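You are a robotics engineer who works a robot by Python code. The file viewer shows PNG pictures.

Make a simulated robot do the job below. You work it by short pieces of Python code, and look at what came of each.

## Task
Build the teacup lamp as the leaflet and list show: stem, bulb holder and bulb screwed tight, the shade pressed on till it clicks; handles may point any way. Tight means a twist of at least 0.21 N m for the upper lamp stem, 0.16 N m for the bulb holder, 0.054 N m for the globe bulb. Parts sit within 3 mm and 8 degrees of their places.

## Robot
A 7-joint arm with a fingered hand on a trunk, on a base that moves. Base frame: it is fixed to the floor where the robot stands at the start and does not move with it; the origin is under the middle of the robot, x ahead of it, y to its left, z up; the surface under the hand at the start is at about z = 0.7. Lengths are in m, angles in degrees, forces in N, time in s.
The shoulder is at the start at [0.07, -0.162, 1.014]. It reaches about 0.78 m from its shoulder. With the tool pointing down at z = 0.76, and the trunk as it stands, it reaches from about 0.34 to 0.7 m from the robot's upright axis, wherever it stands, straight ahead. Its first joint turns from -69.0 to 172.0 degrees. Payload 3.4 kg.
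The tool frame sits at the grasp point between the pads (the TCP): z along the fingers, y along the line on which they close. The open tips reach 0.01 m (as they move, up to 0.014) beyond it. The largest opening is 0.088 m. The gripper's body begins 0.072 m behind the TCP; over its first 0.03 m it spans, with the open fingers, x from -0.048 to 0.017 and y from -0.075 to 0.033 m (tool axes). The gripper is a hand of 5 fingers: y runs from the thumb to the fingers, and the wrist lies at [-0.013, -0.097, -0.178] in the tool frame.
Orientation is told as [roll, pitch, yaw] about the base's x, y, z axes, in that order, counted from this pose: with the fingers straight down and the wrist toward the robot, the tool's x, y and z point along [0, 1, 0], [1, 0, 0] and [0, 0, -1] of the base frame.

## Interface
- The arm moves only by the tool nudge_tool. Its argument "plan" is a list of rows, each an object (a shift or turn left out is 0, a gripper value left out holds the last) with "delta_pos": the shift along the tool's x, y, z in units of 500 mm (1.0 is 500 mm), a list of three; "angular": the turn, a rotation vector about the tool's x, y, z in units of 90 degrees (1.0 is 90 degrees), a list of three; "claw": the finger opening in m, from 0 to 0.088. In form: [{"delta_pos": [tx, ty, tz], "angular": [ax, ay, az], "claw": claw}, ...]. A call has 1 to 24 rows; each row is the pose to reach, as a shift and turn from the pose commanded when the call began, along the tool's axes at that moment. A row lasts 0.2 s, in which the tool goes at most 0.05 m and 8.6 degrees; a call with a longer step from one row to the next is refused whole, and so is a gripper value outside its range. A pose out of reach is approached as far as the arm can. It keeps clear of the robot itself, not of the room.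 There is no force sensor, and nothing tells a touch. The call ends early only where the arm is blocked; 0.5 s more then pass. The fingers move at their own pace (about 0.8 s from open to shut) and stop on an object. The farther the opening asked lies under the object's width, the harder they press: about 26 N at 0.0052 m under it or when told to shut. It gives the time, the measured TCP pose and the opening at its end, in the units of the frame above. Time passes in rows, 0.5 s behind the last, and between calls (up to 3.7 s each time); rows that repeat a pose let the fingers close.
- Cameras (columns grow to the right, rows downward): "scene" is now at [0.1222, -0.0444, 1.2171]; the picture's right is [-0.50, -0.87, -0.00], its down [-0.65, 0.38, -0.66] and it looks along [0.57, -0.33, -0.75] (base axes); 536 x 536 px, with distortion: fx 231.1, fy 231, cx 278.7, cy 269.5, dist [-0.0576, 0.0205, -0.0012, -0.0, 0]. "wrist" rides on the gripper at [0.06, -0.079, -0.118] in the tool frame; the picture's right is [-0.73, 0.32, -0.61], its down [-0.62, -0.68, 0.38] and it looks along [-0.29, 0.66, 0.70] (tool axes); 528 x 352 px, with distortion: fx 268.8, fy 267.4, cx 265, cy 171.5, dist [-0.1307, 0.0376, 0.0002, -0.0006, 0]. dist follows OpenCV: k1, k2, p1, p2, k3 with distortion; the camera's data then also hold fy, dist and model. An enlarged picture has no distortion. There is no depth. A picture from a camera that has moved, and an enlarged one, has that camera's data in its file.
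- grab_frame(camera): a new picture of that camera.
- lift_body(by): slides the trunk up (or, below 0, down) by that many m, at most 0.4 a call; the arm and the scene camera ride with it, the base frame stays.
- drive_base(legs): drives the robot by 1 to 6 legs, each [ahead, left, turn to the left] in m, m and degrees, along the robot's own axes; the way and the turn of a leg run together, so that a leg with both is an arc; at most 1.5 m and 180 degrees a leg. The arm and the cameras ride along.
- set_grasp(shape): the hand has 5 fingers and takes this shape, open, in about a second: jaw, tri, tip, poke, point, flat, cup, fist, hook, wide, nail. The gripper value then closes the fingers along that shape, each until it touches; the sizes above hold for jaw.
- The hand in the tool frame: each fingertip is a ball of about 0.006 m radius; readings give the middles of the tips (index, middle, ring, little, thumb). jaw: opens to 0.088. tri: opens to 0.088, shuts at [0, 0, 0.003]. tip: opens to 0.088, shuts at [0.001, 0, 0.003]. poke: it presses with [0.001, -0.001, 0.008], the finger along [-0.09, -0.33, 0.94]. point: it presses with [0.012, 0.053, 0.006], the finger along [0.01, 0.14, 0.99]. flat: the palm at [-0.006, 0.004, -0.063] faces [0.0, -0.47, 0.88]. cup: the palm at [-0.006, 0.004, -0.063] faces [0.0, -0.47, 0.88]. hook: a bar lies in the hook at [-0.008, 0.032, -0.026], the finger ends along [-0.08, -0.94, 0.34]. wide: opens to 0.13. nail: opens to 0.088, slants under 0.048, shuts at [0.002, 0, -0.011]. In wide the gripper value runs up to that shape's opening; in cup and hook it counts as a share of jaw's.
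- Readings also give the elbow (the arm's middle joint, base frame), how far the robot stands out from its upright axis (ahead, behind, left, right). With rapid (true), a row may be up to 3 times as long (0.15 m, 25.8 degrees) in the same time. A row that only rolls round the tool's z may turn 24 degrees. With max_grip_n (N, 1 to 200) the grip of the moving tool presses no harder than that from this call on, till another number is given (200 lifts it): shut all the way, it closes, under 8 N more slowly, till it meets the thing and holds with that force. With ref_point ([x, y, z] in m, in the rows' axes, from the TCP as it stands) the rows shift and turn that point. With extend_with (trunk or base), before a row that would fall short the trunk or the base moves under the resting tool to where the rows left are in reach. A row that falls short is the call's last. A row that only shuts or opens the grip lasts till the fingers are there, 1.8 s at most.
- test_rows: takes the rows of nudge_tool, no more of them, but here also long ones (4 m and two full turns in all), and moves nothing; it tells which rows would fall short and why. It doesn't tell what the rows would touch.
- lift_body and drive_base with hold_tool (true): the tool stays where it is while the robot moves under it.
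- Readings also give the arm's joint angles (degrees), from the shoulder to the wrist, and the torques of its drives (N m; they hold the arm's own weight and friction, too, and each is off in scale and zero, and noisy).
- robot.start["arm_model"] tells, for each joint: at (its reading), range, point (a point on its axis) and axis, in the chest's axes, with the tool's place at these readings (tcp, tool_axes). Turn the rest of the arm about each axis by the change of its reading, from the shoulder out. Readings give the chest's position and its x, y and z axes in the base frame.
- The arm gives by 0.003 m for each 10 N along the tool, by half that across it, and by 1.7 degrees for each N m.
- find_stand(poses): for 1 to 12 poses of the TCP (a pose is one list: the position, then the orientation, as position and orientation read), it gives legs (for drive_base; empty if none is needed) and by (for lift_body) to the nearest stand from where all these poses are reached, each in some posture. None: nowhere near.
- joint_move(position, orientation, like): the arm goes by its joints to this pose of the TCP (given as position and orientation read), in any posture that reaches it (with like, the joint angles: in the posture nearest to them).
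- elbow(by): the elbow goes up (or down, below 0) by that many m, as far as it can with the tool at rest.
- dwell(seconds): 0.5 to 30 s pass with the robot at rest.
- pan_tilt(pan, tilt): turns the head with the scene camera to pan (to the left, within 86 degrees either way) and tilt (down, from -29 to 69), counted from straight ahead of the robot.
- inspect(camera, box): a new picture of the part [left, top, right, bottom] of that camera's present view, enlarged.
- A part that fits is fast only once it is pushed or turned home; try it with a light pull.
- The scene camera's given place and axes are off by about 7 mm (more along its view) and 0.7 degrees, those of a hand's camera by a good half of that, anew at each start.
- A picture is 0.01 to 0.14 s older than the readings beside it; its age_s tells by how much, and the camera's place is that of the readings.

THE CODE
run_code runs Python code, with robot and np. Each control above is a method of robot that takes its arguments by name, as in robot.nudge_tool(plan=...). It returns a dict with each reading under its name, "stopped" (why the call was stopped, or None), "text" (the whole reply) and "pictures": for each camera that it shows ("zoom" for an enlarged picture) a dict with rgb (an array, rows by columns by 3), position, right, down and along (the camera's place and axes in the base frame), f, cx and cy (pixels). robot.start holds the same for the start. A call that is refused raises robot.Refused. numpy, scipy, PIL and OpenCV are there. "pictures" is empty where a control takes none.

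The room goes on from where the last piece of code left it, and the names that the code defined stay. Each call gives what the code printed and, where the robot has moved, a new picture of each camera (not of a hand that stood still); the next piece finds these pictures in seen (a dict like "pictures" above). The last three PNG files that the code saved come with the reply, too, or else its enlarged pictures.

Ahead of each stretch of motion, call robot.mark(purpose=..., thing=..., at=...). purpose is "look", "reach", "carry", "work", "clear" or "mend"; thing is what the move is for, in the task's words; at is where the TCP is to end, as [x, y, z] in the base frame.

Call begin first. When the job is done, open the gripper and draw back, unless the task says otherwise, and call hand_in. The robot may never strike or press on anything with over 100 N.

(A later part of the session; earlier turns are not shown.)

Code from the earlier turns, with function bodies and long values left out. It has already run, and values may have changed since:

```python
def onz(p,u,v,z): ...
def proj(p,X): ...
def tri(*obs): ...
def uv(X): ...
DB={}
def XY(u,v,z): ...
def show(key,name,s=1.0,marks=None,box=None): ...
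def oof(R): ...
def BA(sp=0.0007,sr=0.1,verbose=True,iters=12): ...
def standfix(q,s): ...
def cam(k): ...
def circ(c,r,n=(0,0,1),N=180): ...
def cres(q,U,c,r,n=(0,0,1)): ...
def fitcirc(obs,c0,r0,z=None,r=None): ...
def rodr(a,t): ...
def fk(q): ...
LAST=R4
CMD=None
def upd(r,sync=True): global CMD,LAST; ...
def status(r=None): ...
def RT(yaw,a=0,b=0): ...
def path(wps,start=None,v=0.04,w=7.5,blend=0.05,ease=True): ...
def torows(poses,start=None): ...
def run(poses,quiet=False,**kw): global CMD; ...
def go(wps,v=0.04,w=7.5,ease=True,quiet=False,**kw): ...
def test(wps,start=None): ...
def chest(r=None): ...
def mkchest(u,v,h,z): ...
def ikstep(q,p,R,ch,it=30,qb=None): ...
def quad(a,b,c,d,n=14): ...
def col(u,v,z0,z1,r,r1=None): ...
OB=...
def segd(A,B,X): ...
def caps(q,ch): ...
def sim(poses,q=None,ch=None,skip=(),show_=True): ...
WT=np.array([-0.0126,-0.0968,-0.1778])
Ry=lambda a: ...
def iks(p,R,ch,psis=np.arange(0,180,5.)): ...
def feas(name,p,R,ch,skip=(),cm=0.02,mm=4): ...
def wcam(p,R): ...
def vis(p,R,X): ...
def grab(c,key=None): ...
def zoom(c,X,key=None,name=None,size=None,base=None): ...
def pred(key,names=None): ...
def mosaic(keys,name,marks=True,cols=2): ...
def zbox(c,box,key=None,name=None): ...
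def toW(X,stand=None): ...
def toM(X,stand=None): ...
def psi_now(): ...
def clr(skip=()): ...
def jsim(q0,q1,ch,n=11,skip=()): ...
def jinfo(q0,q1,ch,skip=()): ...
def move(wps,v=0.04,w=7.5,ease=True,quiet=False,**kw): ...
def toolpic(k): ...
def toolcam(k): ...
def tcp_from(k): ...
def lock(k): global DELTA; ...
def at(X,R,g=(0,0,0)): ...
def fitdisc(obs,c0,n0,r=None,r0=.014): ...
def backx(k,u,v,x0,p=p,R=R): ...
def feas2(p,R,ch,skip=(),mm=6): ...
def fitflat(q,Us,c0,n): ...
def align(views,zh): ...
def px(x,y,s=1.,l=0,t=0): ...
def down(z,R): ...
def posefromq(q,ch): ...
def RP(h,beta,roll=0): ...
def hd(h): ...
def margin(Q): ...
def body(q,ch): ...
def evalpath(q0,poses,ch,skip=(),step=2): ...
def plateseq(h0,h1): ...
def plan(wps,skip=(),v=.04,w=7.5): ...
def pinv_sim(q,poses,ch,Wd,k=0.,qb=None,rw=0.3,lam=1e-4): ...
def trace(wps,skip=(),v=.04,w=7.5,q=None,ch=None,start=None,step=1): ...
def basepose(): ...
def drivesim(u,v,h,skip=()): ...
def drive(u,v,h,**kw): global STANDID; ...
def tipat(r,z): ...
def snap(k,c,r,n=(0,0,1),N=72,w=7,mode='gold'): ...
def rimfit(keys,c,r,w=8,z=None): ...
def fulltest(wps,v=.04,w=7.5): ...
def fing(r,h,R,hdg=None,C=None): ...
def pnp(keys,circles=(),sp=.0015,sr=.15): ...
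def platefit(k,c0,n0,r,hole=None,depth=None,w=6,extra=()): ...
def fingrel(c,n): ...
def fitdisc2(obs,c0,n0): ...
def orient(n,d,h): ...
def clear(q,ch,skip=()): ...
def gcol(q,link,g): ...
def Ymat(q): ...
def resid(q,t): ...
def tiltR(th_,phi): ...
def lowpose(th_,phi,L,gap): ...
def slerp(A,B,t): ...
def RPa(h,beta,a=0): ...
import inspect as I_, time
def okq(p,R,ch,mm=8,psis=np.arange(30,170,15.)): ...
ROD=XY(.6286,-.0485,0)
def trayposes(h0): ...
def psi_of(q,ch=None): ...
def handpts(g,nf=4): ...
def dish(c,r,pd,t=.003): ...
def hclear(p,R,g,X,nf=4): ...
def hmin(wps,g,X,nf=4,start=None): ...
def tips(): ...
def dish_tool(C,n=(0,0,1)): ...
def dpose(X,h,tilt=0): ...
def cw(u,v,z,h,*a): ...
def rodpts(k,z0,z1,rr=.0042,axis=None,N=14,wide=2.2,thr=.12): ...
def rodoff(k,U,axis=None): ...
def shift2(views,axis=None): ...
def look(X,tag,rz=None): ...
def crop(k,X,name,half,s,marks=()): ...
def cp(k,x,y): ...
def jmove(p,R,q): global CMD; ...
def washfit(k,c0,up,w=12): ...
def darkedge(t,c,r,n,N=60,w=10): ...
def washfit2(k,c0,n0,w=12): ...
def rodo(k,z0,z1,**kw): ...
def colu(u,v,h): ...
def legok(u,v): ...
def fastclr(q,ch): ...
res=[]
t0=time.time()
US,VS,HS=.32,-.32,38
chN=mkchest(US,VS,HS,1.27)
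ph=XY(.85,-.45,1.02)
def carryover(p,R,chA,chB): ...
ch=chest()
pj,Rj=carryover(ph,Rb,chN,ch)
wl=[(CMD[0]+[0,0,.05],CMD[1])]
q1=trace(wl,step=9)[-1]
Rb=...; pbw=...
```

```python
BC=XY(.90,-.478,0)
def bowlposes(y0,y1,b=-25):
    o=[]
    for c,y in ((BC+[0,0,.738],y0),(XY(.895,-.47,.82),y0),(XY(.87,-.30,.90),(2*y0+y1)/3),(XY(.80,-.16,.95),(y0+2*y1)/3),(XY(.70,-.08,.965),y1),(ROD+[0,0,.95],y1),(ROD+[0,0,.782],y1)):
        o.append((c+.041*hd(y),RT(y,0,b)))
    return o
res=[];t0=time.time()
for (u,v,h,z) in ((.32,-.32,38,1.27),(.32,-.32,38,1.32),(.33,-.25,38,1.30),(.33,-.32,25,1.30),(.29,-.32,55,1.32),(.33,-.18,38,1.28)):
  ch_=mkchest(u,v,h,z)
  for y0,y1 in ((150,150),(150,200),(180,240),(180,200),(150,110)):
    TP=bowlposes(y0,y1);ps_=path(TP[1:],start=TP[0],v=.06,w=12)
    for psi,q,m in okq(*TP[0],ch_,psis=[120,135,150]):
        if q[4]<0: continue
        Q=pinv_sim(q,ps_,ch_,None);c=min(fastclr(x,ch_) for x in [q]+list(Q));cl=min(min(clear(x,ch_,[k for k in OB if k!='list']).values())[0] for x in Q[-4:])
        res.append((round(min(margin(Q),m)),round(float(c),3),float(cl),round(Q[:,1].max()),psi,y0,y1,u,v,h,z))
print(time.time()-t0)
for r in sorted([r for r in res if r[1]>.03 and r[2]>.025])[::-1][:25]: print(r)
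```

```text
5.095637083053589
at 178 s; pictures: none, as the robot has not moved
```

```python
for r in sorted(res,key=lambda r:-min(r[0]/400,r[1],r[2]+.01))[:20]: print(r)
ch_=mkchest(.32,-.32,38,1.32);TP=bowlposes(150,150)
q=[s for s in okq(*TP[0],ch_,psis=[135]) if s[1][4]>0][0][1]
Q=trace(TP[1:],q=q,ch=ch_,start=TP[0],step=2,skip=('lamp',))
```

```text
(25, 0.017, 0.06, 69, 135, 150, 110, 0.32, -0.32, 38, 1.27)
(12, 0.017, 0.06, 64, 120, 150, 110, 0.32, -0.32, 38, 1.32)
(21, 0.017, 0.06, 62, 135, 150, 110, 0.32, -0.32, 38, 1.32)
(11, 0.017, 0.06, 74, 135, 150, 110, 0.33, -0.25, 38, 1.3)
(13, 0.017, 0.06, 71, 150, 150, 110, 0.33, -0.25, 38, 1.3)
(10, 0.017, 0.06, 83, 150, 150, 110, 0.33, -0.18, 38, 1.28)
(6, 0.017, 0.06, 50, 120, 150, 110, 0.33, -0.32, 25, 1.3)
(5, 0.017, 0.06, 71, 120, 150, 110, 0.32, -0.32, 38, 1.27)
(2, 0.001, 0.064, 71, 120, 150, 150, 0.32, -0.32, 38, 1.27)
(20, 0.001, 0.064, 69, 135, 150, 150, 0.32, -0.32, 38, 1.27)
(9, 0.001, 0.064, 64, 120, 150, 150, 0.32, -0.32, 38, 1.32)
(22, 0.001, 0.064, 63, 135, 150, 150, 0.32, -0.32, 38, 1.32)
(10, 0.001, 0.064, 75, 135, 150, 150, 0.33, -0.25, 38, 1.3)
(14, 0.001, 0.064, 72, 150, 150, 150, 0.33, -0.25, 38, 1.3)
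(8, 0.001, 0.064, 50, 120, 150, 150, 0.33, -0.32, 25, 1.3)
(1, 0.001, 0.064, 45, 135, 150, 150, 0.33, -0.32, 25, 1.3)
(10, 0.001, 0.064, 83, 150, 150, 150, 0.33, -0.18, 38, 1.28)
(13, -0.0, 0.047, 70, 135, 150, 200, 0.32, -0.32, 38, 1.27)
(2, -0.0, 0.047, 65, 120, 150, 200, 0.32, -0.32, 38, 1.32)
(18, -0.0, 0.047, 63, 135, 150, 200, 0.32, -0.32, 38, 1.32)
[ 0.864 -0.456  0.749] [  44.   50. -105.   42.  127.  -43. -139.] [(0.04, 'leaf', 'fore'), (0.051, 'wall', 'fore')]
[ 0.859 -0.443  0.81 ] [  58.   62. -114.   66.  115.  -41. -122.] [(0.058, 'wall', 'fore'), (0.062, 'leaf', 'cam')]
[ 0.85  -0.385  0.851] [  68.   62. -118.   79.  105.  -44. -104.] [(0.051, 'leaf', 'wrist'), (0.067, 'wall', 'fore')]
[ 0.84  -0.315  0.883] [  75.   57. -118.   85.  100.  -48.  -90.] [(0.029, 'leaf', 'palm1'), (0.077, 'wall', 'fore')]
[ 0.818 -0.248  0.911] [  80.   50. -118.   89.   97.  -51.  -78.] [(0.004, 'leaf', 'palm1'), (0.097, 'wall', 'fore')]
[ 0.786 -0.182  0.935] [  83.   42. -117.   92.   96.  -53.  -66.] [(0.028, 'leaf', 'tips'), (0.129, 'wall', 'fore')]
[ 0.742 -0.122  0.953] [  85.   32. -116.   93.   94.  -54.  -55.] [(0.062, 'leaf', 'tips'), (0.15, 'wall', 'upper')]
[ 0.682 -0.075  0.962] [  85.   22. -115.   94.   92.  -54.  -42.] [(0.125, 'leaf', 'tips'), (0.163, 'wall', 'upper')]
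[ 0.618 -0.039  0.953] [  83.   12. -115.   93.   88.  -54.  -31.] [(0.108, 'list', 'tips'), (0.183, 'leaf', 'tips')]
[ 0.593 -0.028  0.898] [  76.    6. -118.   85.   84.  -50.  -30.] [(0.063, 'list', 'palm1'), (0.137, 'plate', 'tips')]
[ 0.593 -0.028  0.821] [  66.    2. -120.   70.   83.  -45.  -38.] [(0.061, 'plate', 'tips'), (0.077, 'list', 'wrist')]
[ 0.593 -0.028  0.782] [  60.   -1. -120.   59.   85.  -42.  -46.] [(0.025, 'plate', 'tips'), (0.051, 'lbase', 'tips')]
at 178 s; pictures: none, as the robot has not moved
```

```python
US,VS,HS,ZS=.33,-.28,38,1.31
chN=mkchest(US,VS,HS,ZS);print('column',colu(US,VS,HS),'legs',legok(US,VS))
Rb=RT(150,0,-25);pbw=BC+[0,0,.738]+.041*hd(150)
for psi,q,m in okq(pbw,Rb,chN,psis=[130,140,150]):
  if q[4]<0: continue
  for Rh,ph in ((RT(150,0,-25),XY(.87,-.44,1.0)),(RT(130,-10,-30),XY(.87,-.42,1.0)),(RT(110,-15,-25),XY(.87,-.40,1.0)),(RT(90,-20,-15),XY(.87,-.40,1.0)),(RT(150,-20,-45),XY(.89,-.42,1.0))):
    Q,mg,w_,e=evalpath(q,path([(pbw+[0,0,.08],Rb),(ph,Rh)],start=(pbw,Rb)),chN,(),1);print(psi,q.round(),'->',Q[-1].round(),mg,w_)
```

```text
column 0.3038988282310017 legs 0.10180159867343469
130 [  35.   55.  -91.   43.  119.  -45. -141.] -> [  65.   89.  -86.   96.  100.  -72. -109.] 9 (0.039, 'leaf', 'fore')
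130 [  35.   55.  -91.   43.  119.  -45. -141.] -> [ 63.  93. -86. 106.  91. -58. -86.] 23 (0.039, 'leaf', 'fore')
130 [  35.   55.  -91.   43.  119.  -45. -141.] -> [ 61.  94. -86. 108.  88. -49. -66.] 32 (0.04, 'leaf', 'fore')
130 [  35.   55.  -91.   43.  119.  -45. -141.] -> [ 57.  98. -87. 112.  84. -32. -46.] 32 (0.039, 'leaf', 'fore')
130 [  35.   55.  -91.   43.  119.  -45. -141.] -> [  60.   97.  -89.  113.   75.  -46. -103.] 31 (0.039, 'leaf', 'fore')
140 [  41.   54. -105.   43.  131.  -42. -145.] -> [  83.   89. -104.   96.  100.  -72. -109.] 9 (0.043, 'leaf', 'fore')
140 [  41.   54. -105.   43.  131.  -42. -145.] -> [  81.   93. -104.  106.   91.  -59.  -86.] 22 (0.043, 'leaf', 'fore')
140 [  41.   54. -105.   43.  131.  -42. -145.] -> [  80.   94. -104.  108.   88.  -50.  -66.] 30 (0.043, 'leaf', 'fore')
140 [  41.   54. -105.   43.  131.  -42. -145.] -> [  75.   98. -103.  112.   83.  -36.  -47.] 30 (0.043, 'leaf', 'fore')
140 [  41.   54. -105.   43.  131.  -42. -145.] -> [  79.   97. -106.  113.   74.  -49. -104.] 30 (0.043, 'leaf', 'fore')
150 [  46.   53. -119.   43.  143.  -39. -149.] -> [ 106.   89. -128.   96.  100.  -71. -109.] 10 (0.046, 'leaf', 'fore')
150 [  46.   53. -119.   43.  143.  -39. -149.] -> [ 107.   94. -128.  106.   89.  -61.  -86.] 9 (0.046, 'leaf', 'fore')
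150 [  46.   53. -119.   43.  143.  -39. -149.] -> [ 106.   94. -128.  108.   87.  -53.  -66.] 10 (0.046, 'leaf', 'fore')
150 [  46.   53. -119.   43.  143.  -39. -149.] -> [ 100.  100. -123.  112.   81.  -41.  -48.] 12 (0.046, 'leaf', 'fore')
150 [  46.   53. -119.   43.  143.  -39. -149.] -> [ 105.   99. -128.  113.   73.  -53. -106.] 8 (0.046, 'leaf', 'fore')
at 178 s; pictures: none, as the robot has not moved
```

```python
ch=chest();chU=(ch[0]+[0,0,.04],ch[1])
for pl,Rl in ((XY(.66,-.06,.975),RT(95,-8,-8)),(XY(.70,-.08,.975),RT(95,-15,-12))):
    wl=[(CMD[0]+[0,0,.035],CMD[1]),(pl,Rl)];Q=trace(wl,step=9);q1=Q[-1];p1,R1=posefromq(q1,chN);print('after drive',uv(p1),psi_of(q1,chN))
    w=[(XY(.875,-.42,1.0),RT(115,-12,-22)),(pbw+[0,0,.13],RT(145,-3,-25)),(pbw,Rb)]
    Q=trace(w,q=q1,ch=chN,start=(p1,R1),step=2);print(psi_of(Q[-1],chN))
```

```text
[ 0.66  -0.06   0.975] [ 32. 104. -67. 117. 116. -33. -73.] [(0.078, 'lamp', 'tips'), (0.144, 'leaf', 'tips')]
after drive [ 0.7989 -0.3854  1.0164] 122.5
[ 0.826 -0.398  1.01 ] [ 32. 101. -64. 112. 112. -39. -76.] [(0.067, 'leaf', 'tips'), (0.107, 'wall', 'fore')]
[ 0.869 -0.422  0.987] [ 32.  94. -61. 101. 104. -48. -86.] [(0.071, 'wall', 'fore'), (0.087, 'leaf', 'tips')]
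[ 0.869 -0.442  0.923] [  29.   86.  -64.   91.  102.  -50. -103.] [(0.058, 'leaf', 'palm1'), (0.061, 'wall', 'fore')]
[ 0.865 -0.456  0.853] [  26.   76.  -66.   78.  100.  -51. -117.] [(0.056, 'wall', 'fore'), (0.063, 'leaf', 'cam')]
[ 0.864 -0.458  0.776] [  25.   63.  -67.   59.  100.  -51. -129.] [(0.05, 'leaf', 'fore'), (0.053, 'wall', 'fore')]
[ 0.864 -0.458  0.738] [  25.   54.  -67.   43.  102.  -51. -138.] [(0.024, 'leaf', 'fore'), (0.052, 'wall', 'fore')]
112.5
[ 0.7   -0.08   0.975] [ 33. 103. -66. 112. 111. -32. -75.] [(0.092, 'lamp', 'tips'), (0.109, 'leaf', 'tips')]
after drive [ 0.8411 -0.4002  1.0166] 120.0
[ 0.856 -0.409  1.009] [ 32. 100. -63. 108. 108. -39. -78.] [(0.088, 'leaf', 'tips'), (0.092, 'wall', 'wrist')]
[ 0.873 -0.426  0.977] [ 31.  93. -62.  99. 103. -49. -89.] [(0.067, 'wall', 'fore'), (0.088, 'leaf', 'tips')]
[ 0.868 -0.445  0.913] [  28.   85.  -65.   89.  102.  -51. -105.] [(0.055, 'leaf', 'palm1'), (0.059, 'wall', 'fore')]
[ 0.865 -0.457  0.846] [  26.   75.  -67.   77.  100.  -51. -119.] [(0.056, 'wall', 'fore'), (0.062, 'leaf', 'cam')]
[ 0.864 -0.458  0.774] [  25.   62.  -68.   58.  100.  -51. -129.] [(0.048, 'leaf', 'fore'), (0.053, 'wall', 'fore')]
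[ 0.864 -0.458  0.738] [  26.   54.  -67.   43.  102.  -51. -138.] [(0.024, 'leaf', 'fore'), (0.052, 'wall', 'fore')]
112.5
at 178 s; pictures: none, as the robot has not moved
```

```python
robot.mark(purpose='reach',thing='white bowl',at=[float(x) for x in pbw])
wl=[(CMD[0]+[0,0,.04],CMD[1]),(XY(.70,-.08,.975),RT(95,-15,-12))]
move(wl)
upd(robot.lift_body(by=.04));status()
c,l=drivesim(US,VS,HS)
assert c>.025 and l>.02
drive(US,VS,HS)
upd(robot.set_grasp(shape='tri'),False)
grab('scene','b_s');grab('wrist','b_w');show('b_s','a.png',2);show('b_w','b.png',2)
```

```text
t 179.5 stop None pos [ 0.6334 -0.3071  0.9766] uv [ 0.6993 -0.0805  0.9766] ori [-14.9, 12.0, 75.8] grip 0.0431 nail
  q [32.6, 103.1, -65.5, 112.9, 110.5, -32.2, -74.2] tq [2.64, 10.45, 4.19, -0.32, 0.1, 0.17, 0.04] elbow uv [ 0.4935 -0.2684  1.3151] base [0.2312, 0.0333, 11.4] chest z 1.2695
  meas-cmd mm [-0.8 -0.2  1.6] deg [0.02 0.09 0.08]
t 180.6 stop None pos [ 0.6334 -0.3077  1.015 ] uv [ 0.6995 -0.0811  1.015 ] ori [-14.9, 11.9, 75.7] grip 0.0431 nail
  q [36.7, 102.4, -69.0, 112.7, 109.2, -33.1, -73.5] tq [3.33, 10.02, 4.34, 0.45, 0.15, 0.17, 0.05] elbow uv [ 0.4937 -0.2687  1.35  ] base [0.2312, 0.0333, 11.4] chest z 1.3105
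  meas-cmd mm [0. 0. 0.] deg [0. 0. 0.]
drive clearance (0.048, 'leaf', 'tips') legs 0.041
t 187.5 stop stopped in leg 1: the robot was blocked (the scanner: something stands in the base's way); the commanded pose is now the measured one pos [ 0.6509 -0.6063  1.0152] uv [ 0.8147 -0.3571  1.0152] ori [-15.0, 11.9, 81.5] grip 0.0431 nail
  q [36.7, 102.5, -68.9, 112.7, 109.2, -33.1, -73.4] tq [2.68, 9.9, 3.99, -0.05, 0.19, 0.23, -0.01] elbow uv [ 0.6285 -0.5665  1.349 ] base [0.213, -0.3063, 17.3] chest z 1.312
  meas-cmd mm [0. 0. 0.] deg [0. 0. 0.]
  base uv [ 0.3026 -0.2181  0.    ] 36.6
at 189 s; pictures: scene, wrist, a.png, b.png
```

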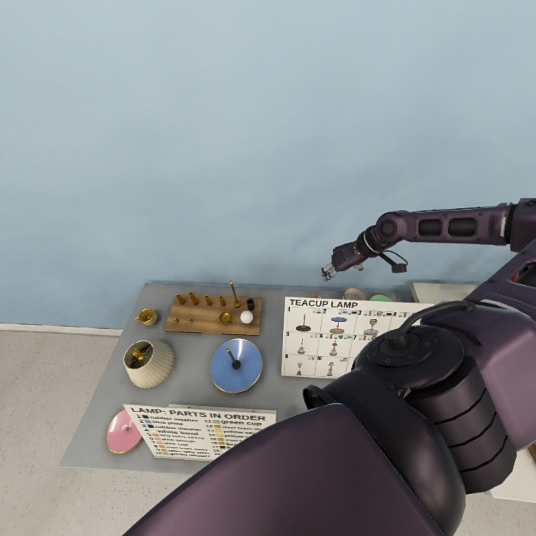

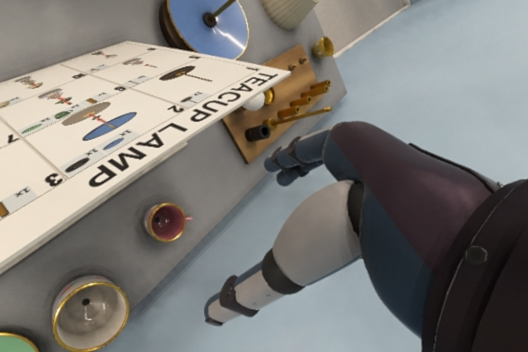

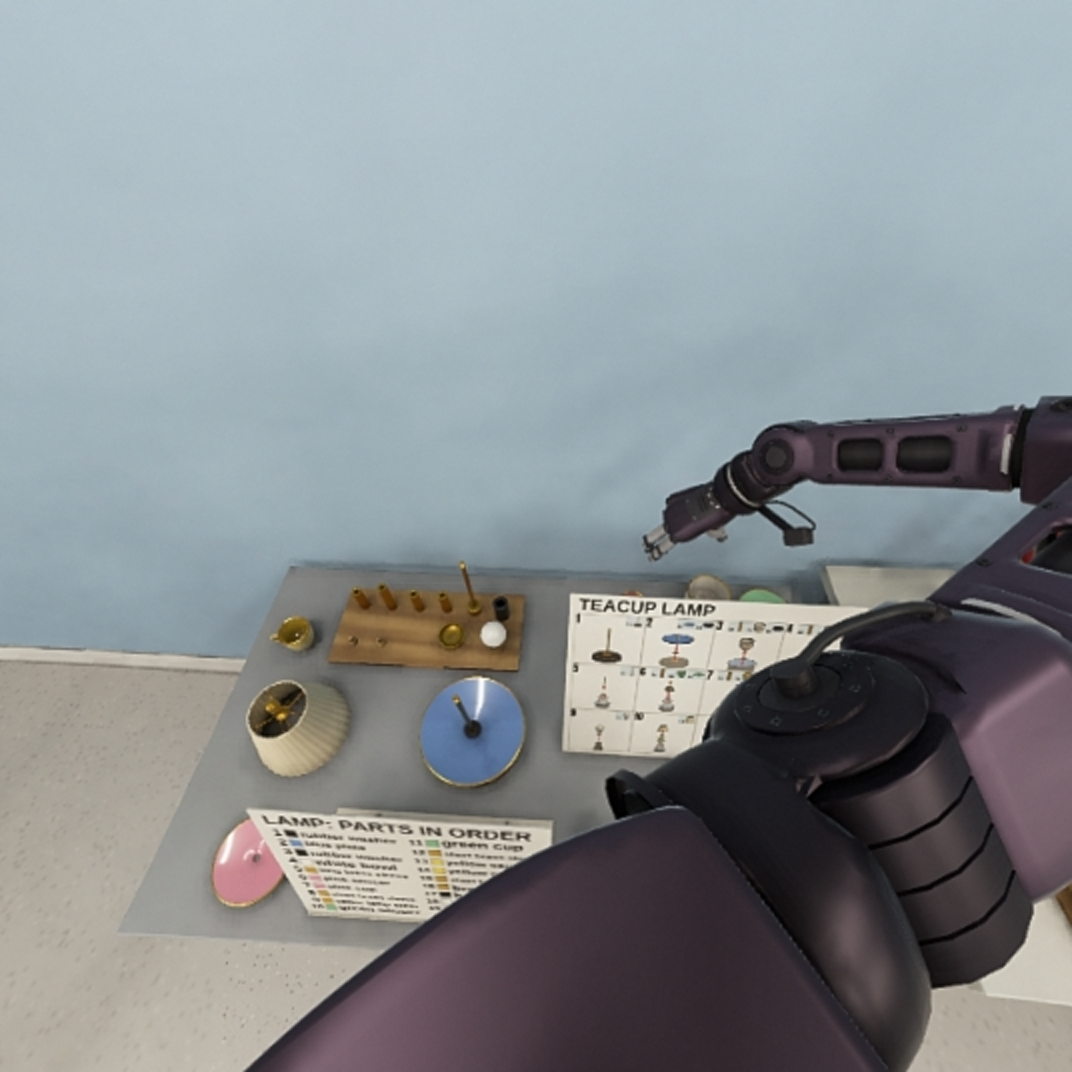

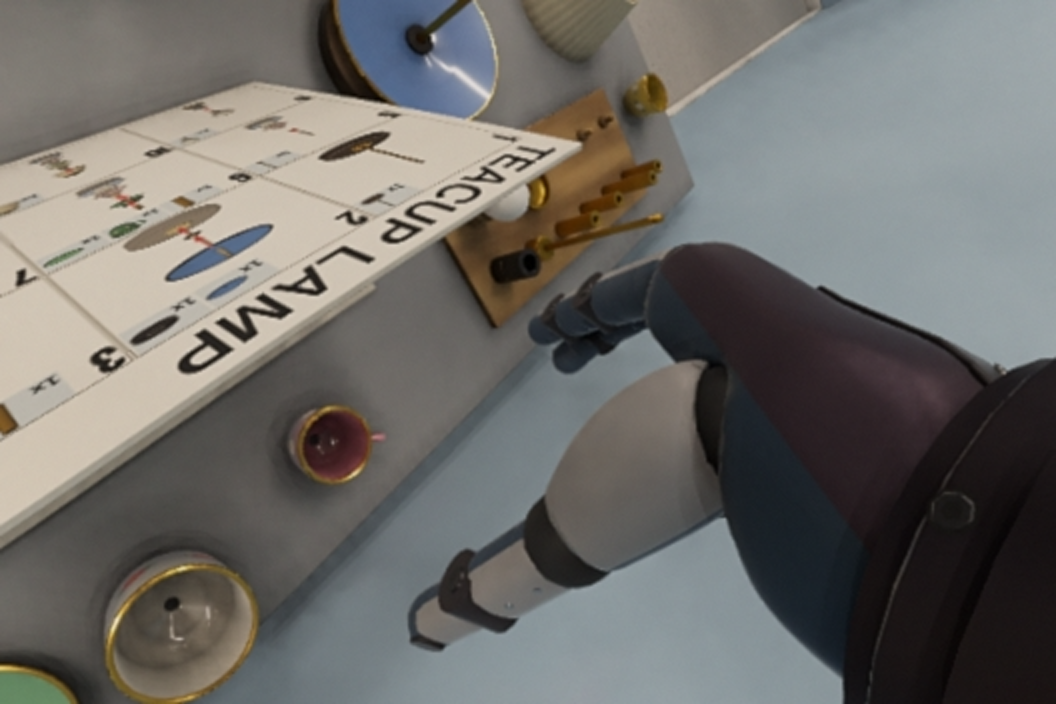

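```python
zbox('wrist',[35,262,170,352],'b_wb');zbox('wrist',[120,185,225,255],'b_wc');zbox('wrist',[0,293,88,352],'b_wg')
zoom('scene',XY(.9,-.48,.75),'b_sb',base=DB['b_s'],size=90)
def guess(k,U,z):
    P_=np.array([onz(cam(k),*u,z) for u in U]);A=np.c_[2*P_[:,:2],np.ones(len(P_))];s=np.linalg.lstsq(A,(P_[:,:2]**2).sum(1),rcond=None)[0]
    return np.r_[s[:2],z],np.sqrt(s[2]+s[:2]@s[:2])
c0,r0=guess('b_w',[px(*u,2) for u in [(108,640),(195,566),(256,625),(165,700)]],.757);print(uv(c0),r0)
BWL,rb=rimfit(['b_wb','b_sb','w6_cups'],c0,r0,w=14)
c0,r0=guess('b_w',[px(*u,2) for u in [(300,447),(335,407),(372,440),(335,482)]],.747);print(uv(c0),r0)
PCUP,rc=rimfit(['b_wc','b_sb','w6_cups'],c0,r0,w=14)
show('b_wb','a.png',1.5,marks=proj(cam('b_wb'),circ(BWL,rb,N=36)));show('b_wc','b.png',1.5,marks=proj(cam('b_wc'),circ(PCUP,rc,N=36)));show('b_sb','c.png',1.5,marks=np.vstack([proj(cam('b_sb'),circ(BWL,rb,N=36)),proj(cam('b_sb'),circ(PCUP,rc,N=24))]))
```

```text
[ 0.8959 -0.4696  0.757 ] 0.040851660099944426
{'b_wb': 67, 'b_sb': 44, 'w6_cups': 14} [ 0.8947 -0.4693  0.7619] 0.04 0.00042
[ 0.8726 -0.3212  0.747 ] 0.028113032567954315
{'b_wc': 59, 'b_sb': 16, 'w6_cups': 36} [ 0.873  -0.3224  0.7478] 0.0269 0.00062
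at 191 s; pictures: a.png, b.png, c.png
```

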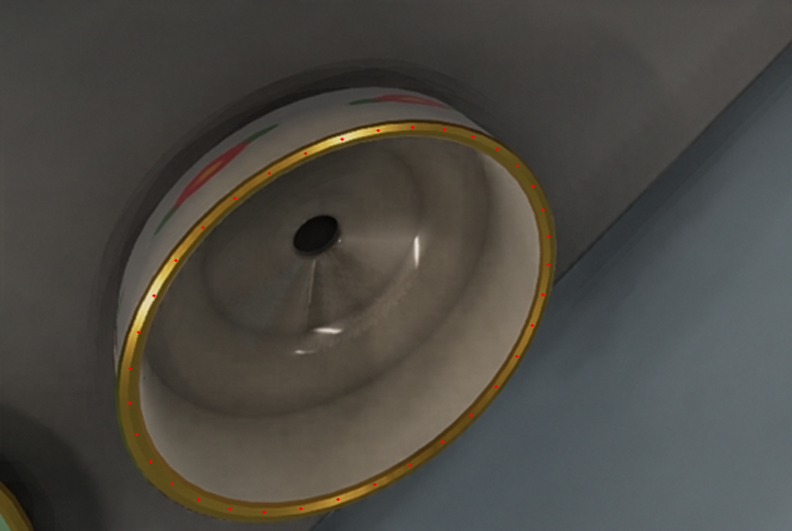

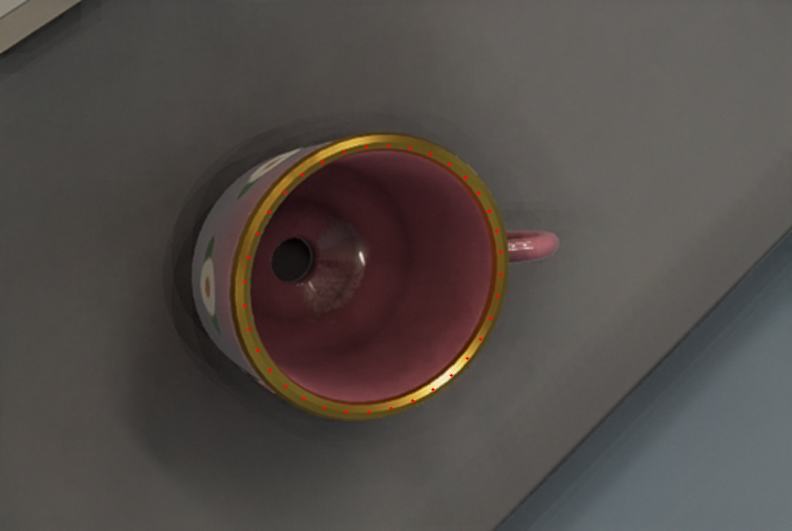

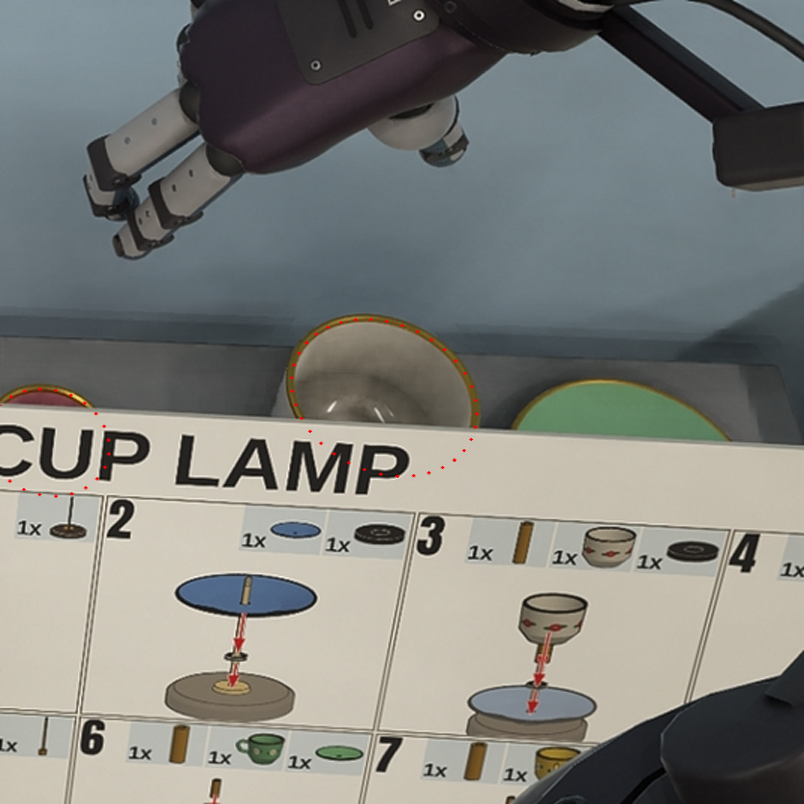

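```python
c0,r0=guess('b_sb',[px(*u,1.5) for u in [(515,425),(560,388),(620,381),(690,405),(728,438)]],.7136);print(uv(c0),r0)
GS,rg=rimfit(['b_sb','b_wg'],c0,.056,w=14,z=.7136)
zbox('scene',[345,300,405,360],'lf1');zbox('scene',[285,300,375,390],'lf2')
show('lf1','a.png',1.6);show('lf2','b.png',1.6);print([k for k in DB if 'l' in k][:5])
```

```text
[ 0.8815 -0.5933  0.7136] 0.05636580791213782
{'b_sb': 24, 'b_wg': 10} [ 0.8814 -0.5928  0.7136] 0.0558 0.00012
['s3_blue', 's4_blue', 'w7_sl', 'w9_sl', 'w18l']
at 193 s; pictures: a.png, b.png
```

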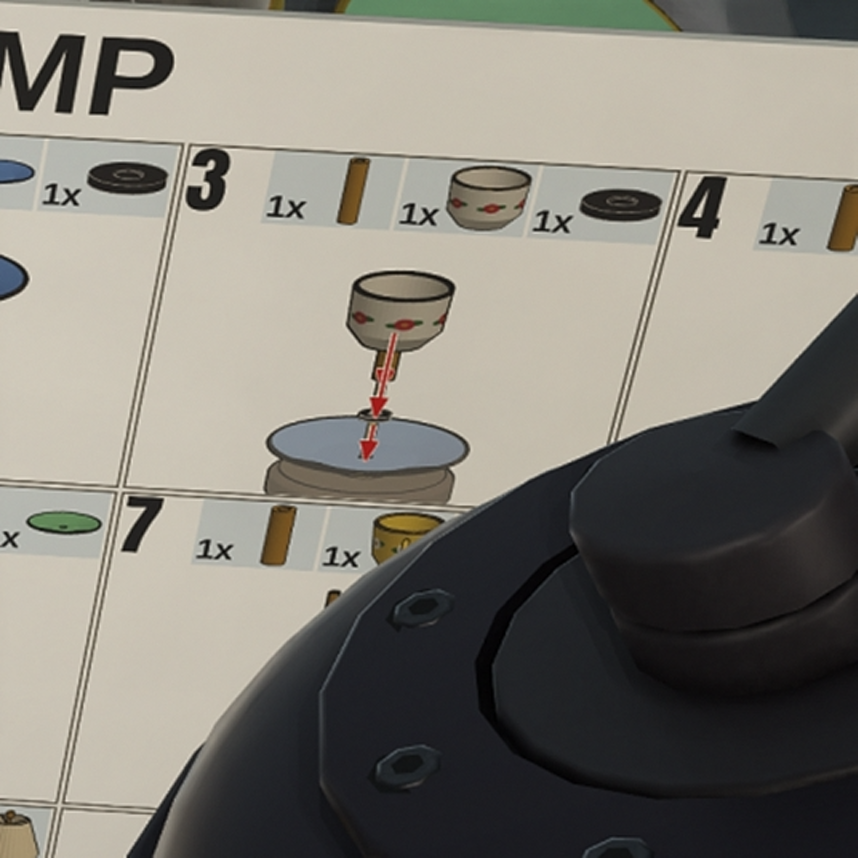

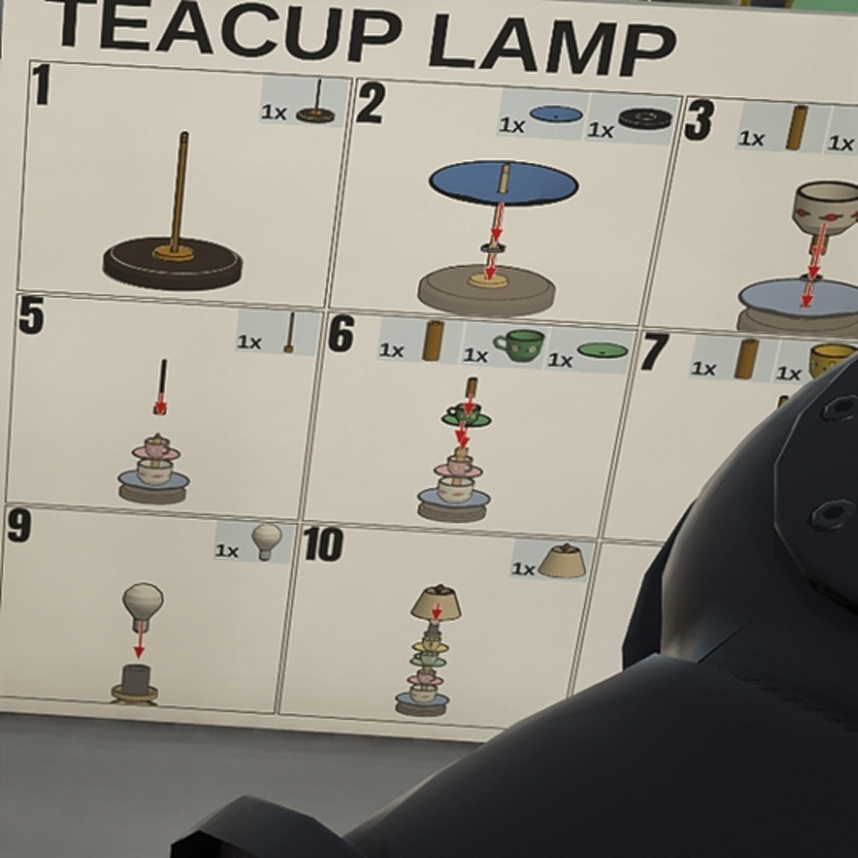

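```python
BC=BWL*[1,1,0];PCUP[2]=.747
OB['pcup']=np.vstack([col(.873,-.3224,.70,.749,.03),col(.873+.028,-.3224+.028,.72,.745,.006)]);OB['gsau']=col(.8814,-.5928,.70,.715,.057)
ch=chest()
def bowlposes(y0,y1,b=-25):
    o=[]
    for c,y in ((BC+[0,0,.742],y0),(XY(.895,-.465,.83),y0),(XY(.89,-.31,.91),(2*y0+y1)/3),(XY(.86,-.15,.96),(y0+2*y1)/3),(XY(.72,-.07,.968),y1),(ROD+[0,0,.955],y1),(ROD+[0,0,.785],y1)):
        o.append((c+.039*hd(y),RT(y,0,b)))
    return o
for z in (1.23,1.26,1.29):
  ch_=(np.r_[ch[0][:2],z],ch[1])
  for y0,y1 in ((150,130),(165,130),(180,150)):
    TP=bowlposes(y0,y1);ps_=path(TP[1:],start=TP[0],v=.05,w=12)
    for psi,q,m in okq(*TP[0],ch_,psis=[130,145,160]):
        if q[4]<0: continue
        Q=pinv_sim(q,ps_,ch_,None);c=min(fastclr(x,ch_) for x in [q]+list(Q));cl=min(min(clear(x,ch_,[k for k in OB if k!='list']).values())[0] for x in Q[-4:])
        print(z,y0,y1,psi,q.round(),'margin',round(min(margin(Q),m)),round(float(c),3),float(cl),'q2',round(Q[:,1].min()),round(Q[:,1].max()),Q[-1].round())
```

```text
1.23 150 130 130 [  46.   70.  -96.   59.  116.  -50. -138.] margin 3 0.025 0.068 q2 24 81 [  60.   24. -101.  100.   60.  -61.  -11.]
1.23 150 130 145 [  63.   67. -126.   59.  133.  -44. -144.] margin 16 0.034 0.068 q2 15 79 [  81.   15. -131.  100.   69.  -38.    3.]
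1.23 165 130 130 [  44.   71.  -94.   61.  112.  -51. -150.] margin 0 0.022 0.068 q2 25 83 [ 57.  25. -98. 100.  59. -64. -13.]
1.23 165 130 145 [  63.   69. -125.   61.  128.  -44. -156.] margin 16 0.03 0.068 q2 16 81 [  79.   16. -128.  100.   68.  -41.    1.]
1.23 180 150 130 [  42.   72.  -92.   61.  108.  -52. -163.] margin -5 0.02 0.063 q2 25 84 [ 54.  25. -95. 102.  60. -68. -34.]
1.26 150 130 130 [  40.   64.  -92.   50.  119.  -50. -143.] margin 6 0.025 0.068 q2 23 78 [  56.   23. -101.   94.   58.  -59.  -14.]
1.26 150 130 145 [  53.   63. -117.   50.  136.  -45. -149.] margin 20 0.032 0.068 q2 16 77 [  73.   16. -127.   94.   66.  -40.   -1.]
1.26 150 130 160 [  62.   59. -139.   50.  155.  -41. -157.] margin -23 0.037 0.068 q2 -17 68 [  93.  -17. -170.   94.  149.    5.  -46.]
1.26 165 130 130 [  38.   65.  -90.   52.  114.  -51. -155.] margin 3 0.022 0.068 q2 24 79 [ 53.  24. -97.  94.  57. -61. -16.]
1.26 165 130 145 [  52.   64. -116.   52.  131.  -45. -160.] margin 12 0.029 0.068 q2 17 78 [  71.   17. -123.   94.   65.  -43.   -4.]
1.29 150 130 130 [  36.   56.  -89.   36.  122.  -51. -151.] margin 9 0.023 0.068 q2 21 75 [  53.   21. -102.   88.   57.  -55.  -17.]
1.29 150 130 145 [  44.   56. -110.   36.  139.  -48. -155.] margin 17 0.028 0.068 q2 15 73 [  68.   15. -126.   88.   65.  -39.   -5.]
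1.29 165 130 130 [  35.   58.  -88.   39.  118.  -52. -162.] margin 6 0.021 0.068 q2 22 76 [ 51.  22. -99.  88.  56. -57. -18.]
at 193 s; pictures: none, as the robot has not moved
```

```python
chL=(ch[0]-[0,0,.05],ch[1]);TP=bowlposes(150,130);pbw,Rb=TP[0]
q=[s for s in okq(pbw,Rb,chL,psis=[146]) if s[1][4]>0][0][1]
pj=pbw+XY(.004,0,.125)
qj=pinv_sim(q,path([(pj,Rb)],start=(pbw,Rb)),chL,None)[-1];print(qj.round(),jinfo(np.array(LAST['joint angles']),qj,ch),clear(qj,chL))
assert jinfo(np.array(LAST['joint angles']),qj,ch)[3][0]>.03
jmove(pj+[0,0,.05],Rb,qj)
upd(robot.lift_body(by=-.05));status()
wa=[(pbw+[0,0,.045],Rb,.03,.03)]
trace(wa);move(wa)
grab('wrist','b_w');grab('scene','b_s');show('b_w','a.png',2,marks=proj(cam('b_w'),circ(BWL,.04,N=36)))
```

```text
[  81.   82. -123.   77.  112.  -56. -129.] (np.float64(0.022), np.float64(0.916), np.float64(0.155), (0.034, 'leaf', 'palm1')) {'list': (np.float64(0.29), 'upper'), 'leaf': (np.float64(0.059), 'palm1'), 'shade': (np.float64(0.633), 'palm2'), 'lamp': (np.float64(0.393), 'palm2'), 'stem': (np.float64(0.37), 'palm2'), 'wall': (np.float64(0.05), 'fore'), 'gcup': (0.361, 'tips'), 'lbase': (0.369, 'tips'), 'ysau': (0.316, 'tips'), 'prop': (np.float64(0.388), 'upper'), 'plate': (0.346, 'tips'), 'sl': (np.float64(0.447), 'palm2'), 'ycup': (np.float64(0.682), 'palm2'), 'bulb': (np.float64(0.332), 'palm2'), 'pcup': (0.117, 'tips'), 'gsau': (0.164, 'tips')}
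t 196.5 stop None pos [ 0.6678 -0.7099  0.9173] uv [ 0.8649 -0.4493  0.9173] ori [-0.3, 24.9, 130.6] grip 0.0812 tri
  q [77.1, 82.2, -117.5, 77.3, 110.5, -57.0, -128.2] tq [4.67, 3.39, 3.5, -0.28, 0.06, -0.04, 0.01] elbow uv [ 0.6885 -0.5179  1.2821] base [0.213, -0.3063, 17.3] chest z 1.3115
  meas-cmd mm [0.1 0.5 0.3] deg [ 0.25 -0.14  0.03]
t 197.8 stop None pos [ 0.6684 -0.7098  0.8653] uv [ 0.8654 -0.449   0.8653] ori [-0.3, 25.2, 130.4] grip 0.0812 tri
  q [77.9, 82.1, -118.4, 77.2, 110.8, -56.8, -128.2] tq [4.66, 2.47, 2.72, -0.96, 0.25, -0.07, -0.05] elbow uv [ 0.6884 -0.5156  1.2327] base [0.2131, -0.3063, 17.3] chest z 1.2617
  meas-cmd mm [0. 0. 0.] deg [0. 0. 0.]
[ 0.865 -0.449  0.858] [  76.   81. -119.   75.  113.  -55. -130.] [(0.051, 'wall', 'fore'), (0.063, 'leaf', 'palm1')]
[ 0.864 -0.449  0.839] [  73.   78. -120.   72.  116.  -52. -132.] [(0.052, 'wall', 'fore'), (0.063, 'leaf', 'wrist')]
[ 0.862 -0.45   0.813] [  68.   74. -120.   68.  121.  -48. -136.] [(0.055, 'wall', 'fore'), (0.064, 'leaf', 'cam')]
[ 0.861 -0.45   0.794] [  64.   71. -120.   64.  125.  -46. -139.] [(0.054, 'wall', 'fore'), (0.063, 'leaf', 'fore')]
[ 0.861 -0.45   0.787] [  62.   70. -120.   62.  126.  -46. -140.] [(0.055, 'wall', 'fore'), (0.058, 'leaf', 'fore')]
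t 199.9 stop None pos [ 0.6645 -0.7088  0.7899] uv [ 0.8614 -0.4493  0.7899] ori [0.0, 24.6, 130.9] grip 0.0316 tri
  q [61.7, 71.0, -117.3, 62.9, 124.3, -47.1, -139.5] tq [5.43, 6.7, 2.32, -1.09, 0.16, -0.25, -0.05] elbow uv [ 0.7091 -0.4773  1.1919] base [0.213, -0.3063, 17.3] chest z 1.2617
  meas-cmd mm [0.6 0.3 2.9] deg [0.3  0.26 0.2 ]
at 200 s; pictures: scene, wrist, a.png
```

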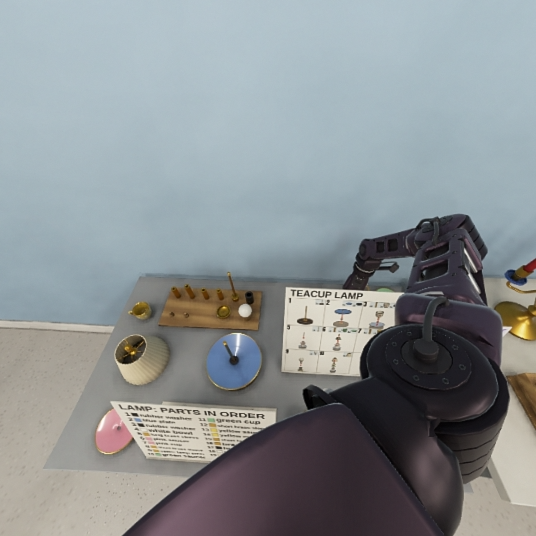

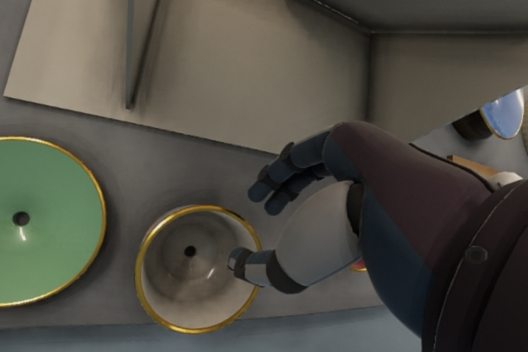

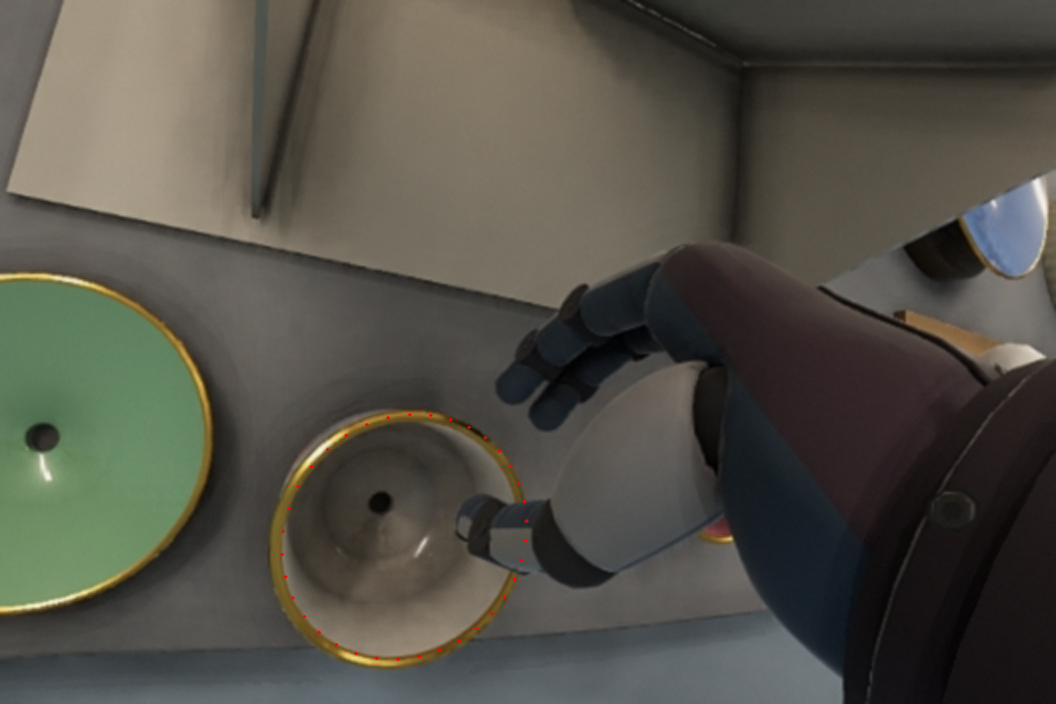

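```python
zbox('wrist',[120,195,290,345],'b_wb2')
B2,rb=rimfit(['b_w'],BWL,.04,w=8,z=.762)
B2,rb=rimfit(['b_w','b_wb','b_sb'],BWL,.04,w={'b_w':8,'b_wb':14,'b_sb':10})
G2,rg=rimfit(['b_w','b_sb','b_wg'],GS,.056,w={'b_w':8,'b_wg':14,'b_sb':10})
print(tri((cam('b_w'),*px(380,502,2)),(cam('b_wb'),*px(317,235,1.5))),uv(tri((cam('b_w'),*px(380,502,2)),(cam('b_wb'),*px(317,235,1.5)))[0]))
print('green hole',uv(onz(cam('b_w'),*px(43,437,2),.7035)))
for nm,u in (('foot corner',(8,192)),('prop foot',(257,218)),('foot edge',(555,308))): print(nm,uv(onz(cam('b_w'),*px(*u,2),.702)))
for u in ((20,658),(600,628),(760,610)): print('back edge',uv(onz(cam('b_w'),*px(*u,2),.6995)))
show('b_wb2','a.png',1.5,marks=proj(cam('b_wb2'),circ(B2,rb,N=36)))
```

```text
{'b_w': 64} [ 0.8955 -0.4709  0.762 ] 0.0401 0.0002
{'b_w': 64, 'b_wb': 67, 'b_sb': 43} [ 0.8962 -0.47    0.7588] 0.0406 0.00037
{'b_w': 37, 'b_sb': 23, 'b_wg': 10} [ 0.8816 -0.5954  0.7106] 0.0569 0.00056
(array([ 0.6907, -0.7397,  0.7012]), [0.0004, 0.0004]) [ 0.8964 -0.4699  0.7012]
green hole [ 0.8809 -0.5947  0.7035]
foot corner [ 0.7951 -0.6221  0.702 ]
prop foot [ 0.7856 -0.5369  0.702 ]
foot edge [ 0.798  -0.3984  0.702 ]
back edge [ 0.9596 -0.5905  0.6995]
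back edge [ 0.9578 -0.3504  0.6995]
back edge [ 0.9576 -0.2327  0.6995]
at 200 s; pictures: a.png
```

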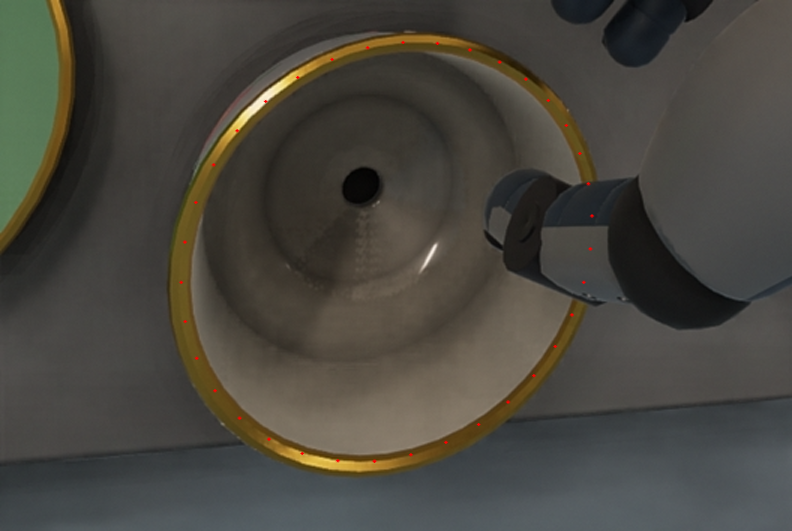

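```python
AX7=np.array([0,.602,.799])
def rodclear(R,gc,top,rr=.0042,g=.006,nf=2):
    """clearance of a vertical rod through tool point gc, reaching 'top' above it, from hand, flange and camera"""
    up=R.T@[0,0,1.];P_=gc+np.linspace(0,top,60)[:,None]*up;o={}
    d=P_-WT;s=d@AX7;rad=np.linalg.norm(d-s[:,None]*AX7,axis=1)
    o['flange']=np.hypot(np.clip(rad-.037,0,None),np.clip(s-.095,0,None)).min()-rr
    Hh=handpts(g,nf);o['fingers']=(np.linalg.norm(P_[:,None]-Hh[:,:3],axis=2)-Hh[:,3]).min()-rr
    o['palm']=min(segd(np.array([x,-.04,-.1]),np.array([x,.012,-.07]),P_)-.02 for x in (0,-.015,-.03))-rr
    o['cam']=segd(np.array([.06,-.079,-.118]),np.array([.015,-.085,-.15]),P_)-.018-rr
    return {k:round(float(v),3) for k,v in o.items()}
BC=XY(.896,-.470,0);GT=np.array([0,0,.003])
for a,b in ((0,-25),(0,-20),(10,-21),(15,-20)):
    R=RT(150,a,b);p=BC+[0,0,.741]+.0395*hd(150)-R@GT
    gc=R.T@(BC+[0,0,.6995]-p);print(a,b,rodclear(R,gc,.8994-.7420))
    trace([(p,R)],step=9)
```

```text
0 -25 {'flange': 0.007, 'fingers': 0.02, 'palm': 0.023, 'cam': 0.039}
[ 0.861 -0.45   0.744] [  51.   63. -114.   49.  134.  -45. -148.] [(0.031, 'leaf', 'fore'), (0.055, 'wall', 'fore')]
0 -20 {'flange': -0.004, 'fingers': 0.016, 'palm': 0.013, 'cam': 0.034}
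[ 0.861 -0.45   0.744] [  48.   59. -111.   39.  140.  -55. -156.] [(0.033, 'leaf', 'fore'), (0.04, 'wall', 'fore')]
10 -21 {'flange': 0.007, 'fingers': 0.017, 'palm': 0.018, 'cam': 0.026}
[ 0.861 -0.449  0.744] [  50.   53. -115.   32.  136.  -60. -146.] [(0.027, 'wall', 'fore'), (0.035, 'leaf', 'fore')]
15 -20 {'flange': 0.012, 'fingers': 0.017, 'palm': 0.021, 'cam': 0.022}
[ 0.861 -0.449  0.744] [  46.   43. -114.   12.  138.  -71. -149.] [(0.016, 'wall', 'fore'), (0.02, 'leaf', 'fore')]
at 200 s; pictures: none, as the robot has not moved
```

```python
Rb=RT(150,10,-21);pb=BC+[0,0,.741]+.0395*hd(150)-Rb@GT
wa=[(pb+[0,0,.022],Rb,.03,.015),(pb-[0,0,.001],Rb,.03,.012)]
move(wa)
grab('wrist','b_w');B3,rb=rimfit(['b_w'],B2,.0404,w=8,z=.760)
F=tips();print([(round(float(np.hypot(*(f-B3)[:2])),4),round(float(f[2]),4)) for f in F])
show('b_w','a.png',2,marks=proj(cam('b_w'),circ(B3,rb,N=36)))
```

```text
t 201.6 stop None pos [ 0.6626 -0.7101  0.7453] uv [ 0.8601 -0.4512  0.7453] ori [10.4, 21.0, 131.0] grip 0.0316 tri
  q [50.3, 54.0, -113.5, 33.7, 133.2, -60.1, -144.0] tq [7.37, 7.61, 0.67, -1.61, -0.04, -0.2, 0.04] elbow uv [ 0.7139 -0.4115  1.1238] base [0.213, -0.3063, 17.3] chest z 1.2619
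  meas-cmd mm [-1.7 -1.5  2.5] deg [-0.24  0.28  0.16]
{'b_w': 42} [ 0.8962 -0.4702  0.76  ] 0.0408 0.00036
[(0.0597, 0.7356), (0.059, 0.7337), (0.0561, 0.7867), (0.064, 0.7909), (0.0196, 0.7509)]
at 202 s; pictures: scene, wrist, a.png
```

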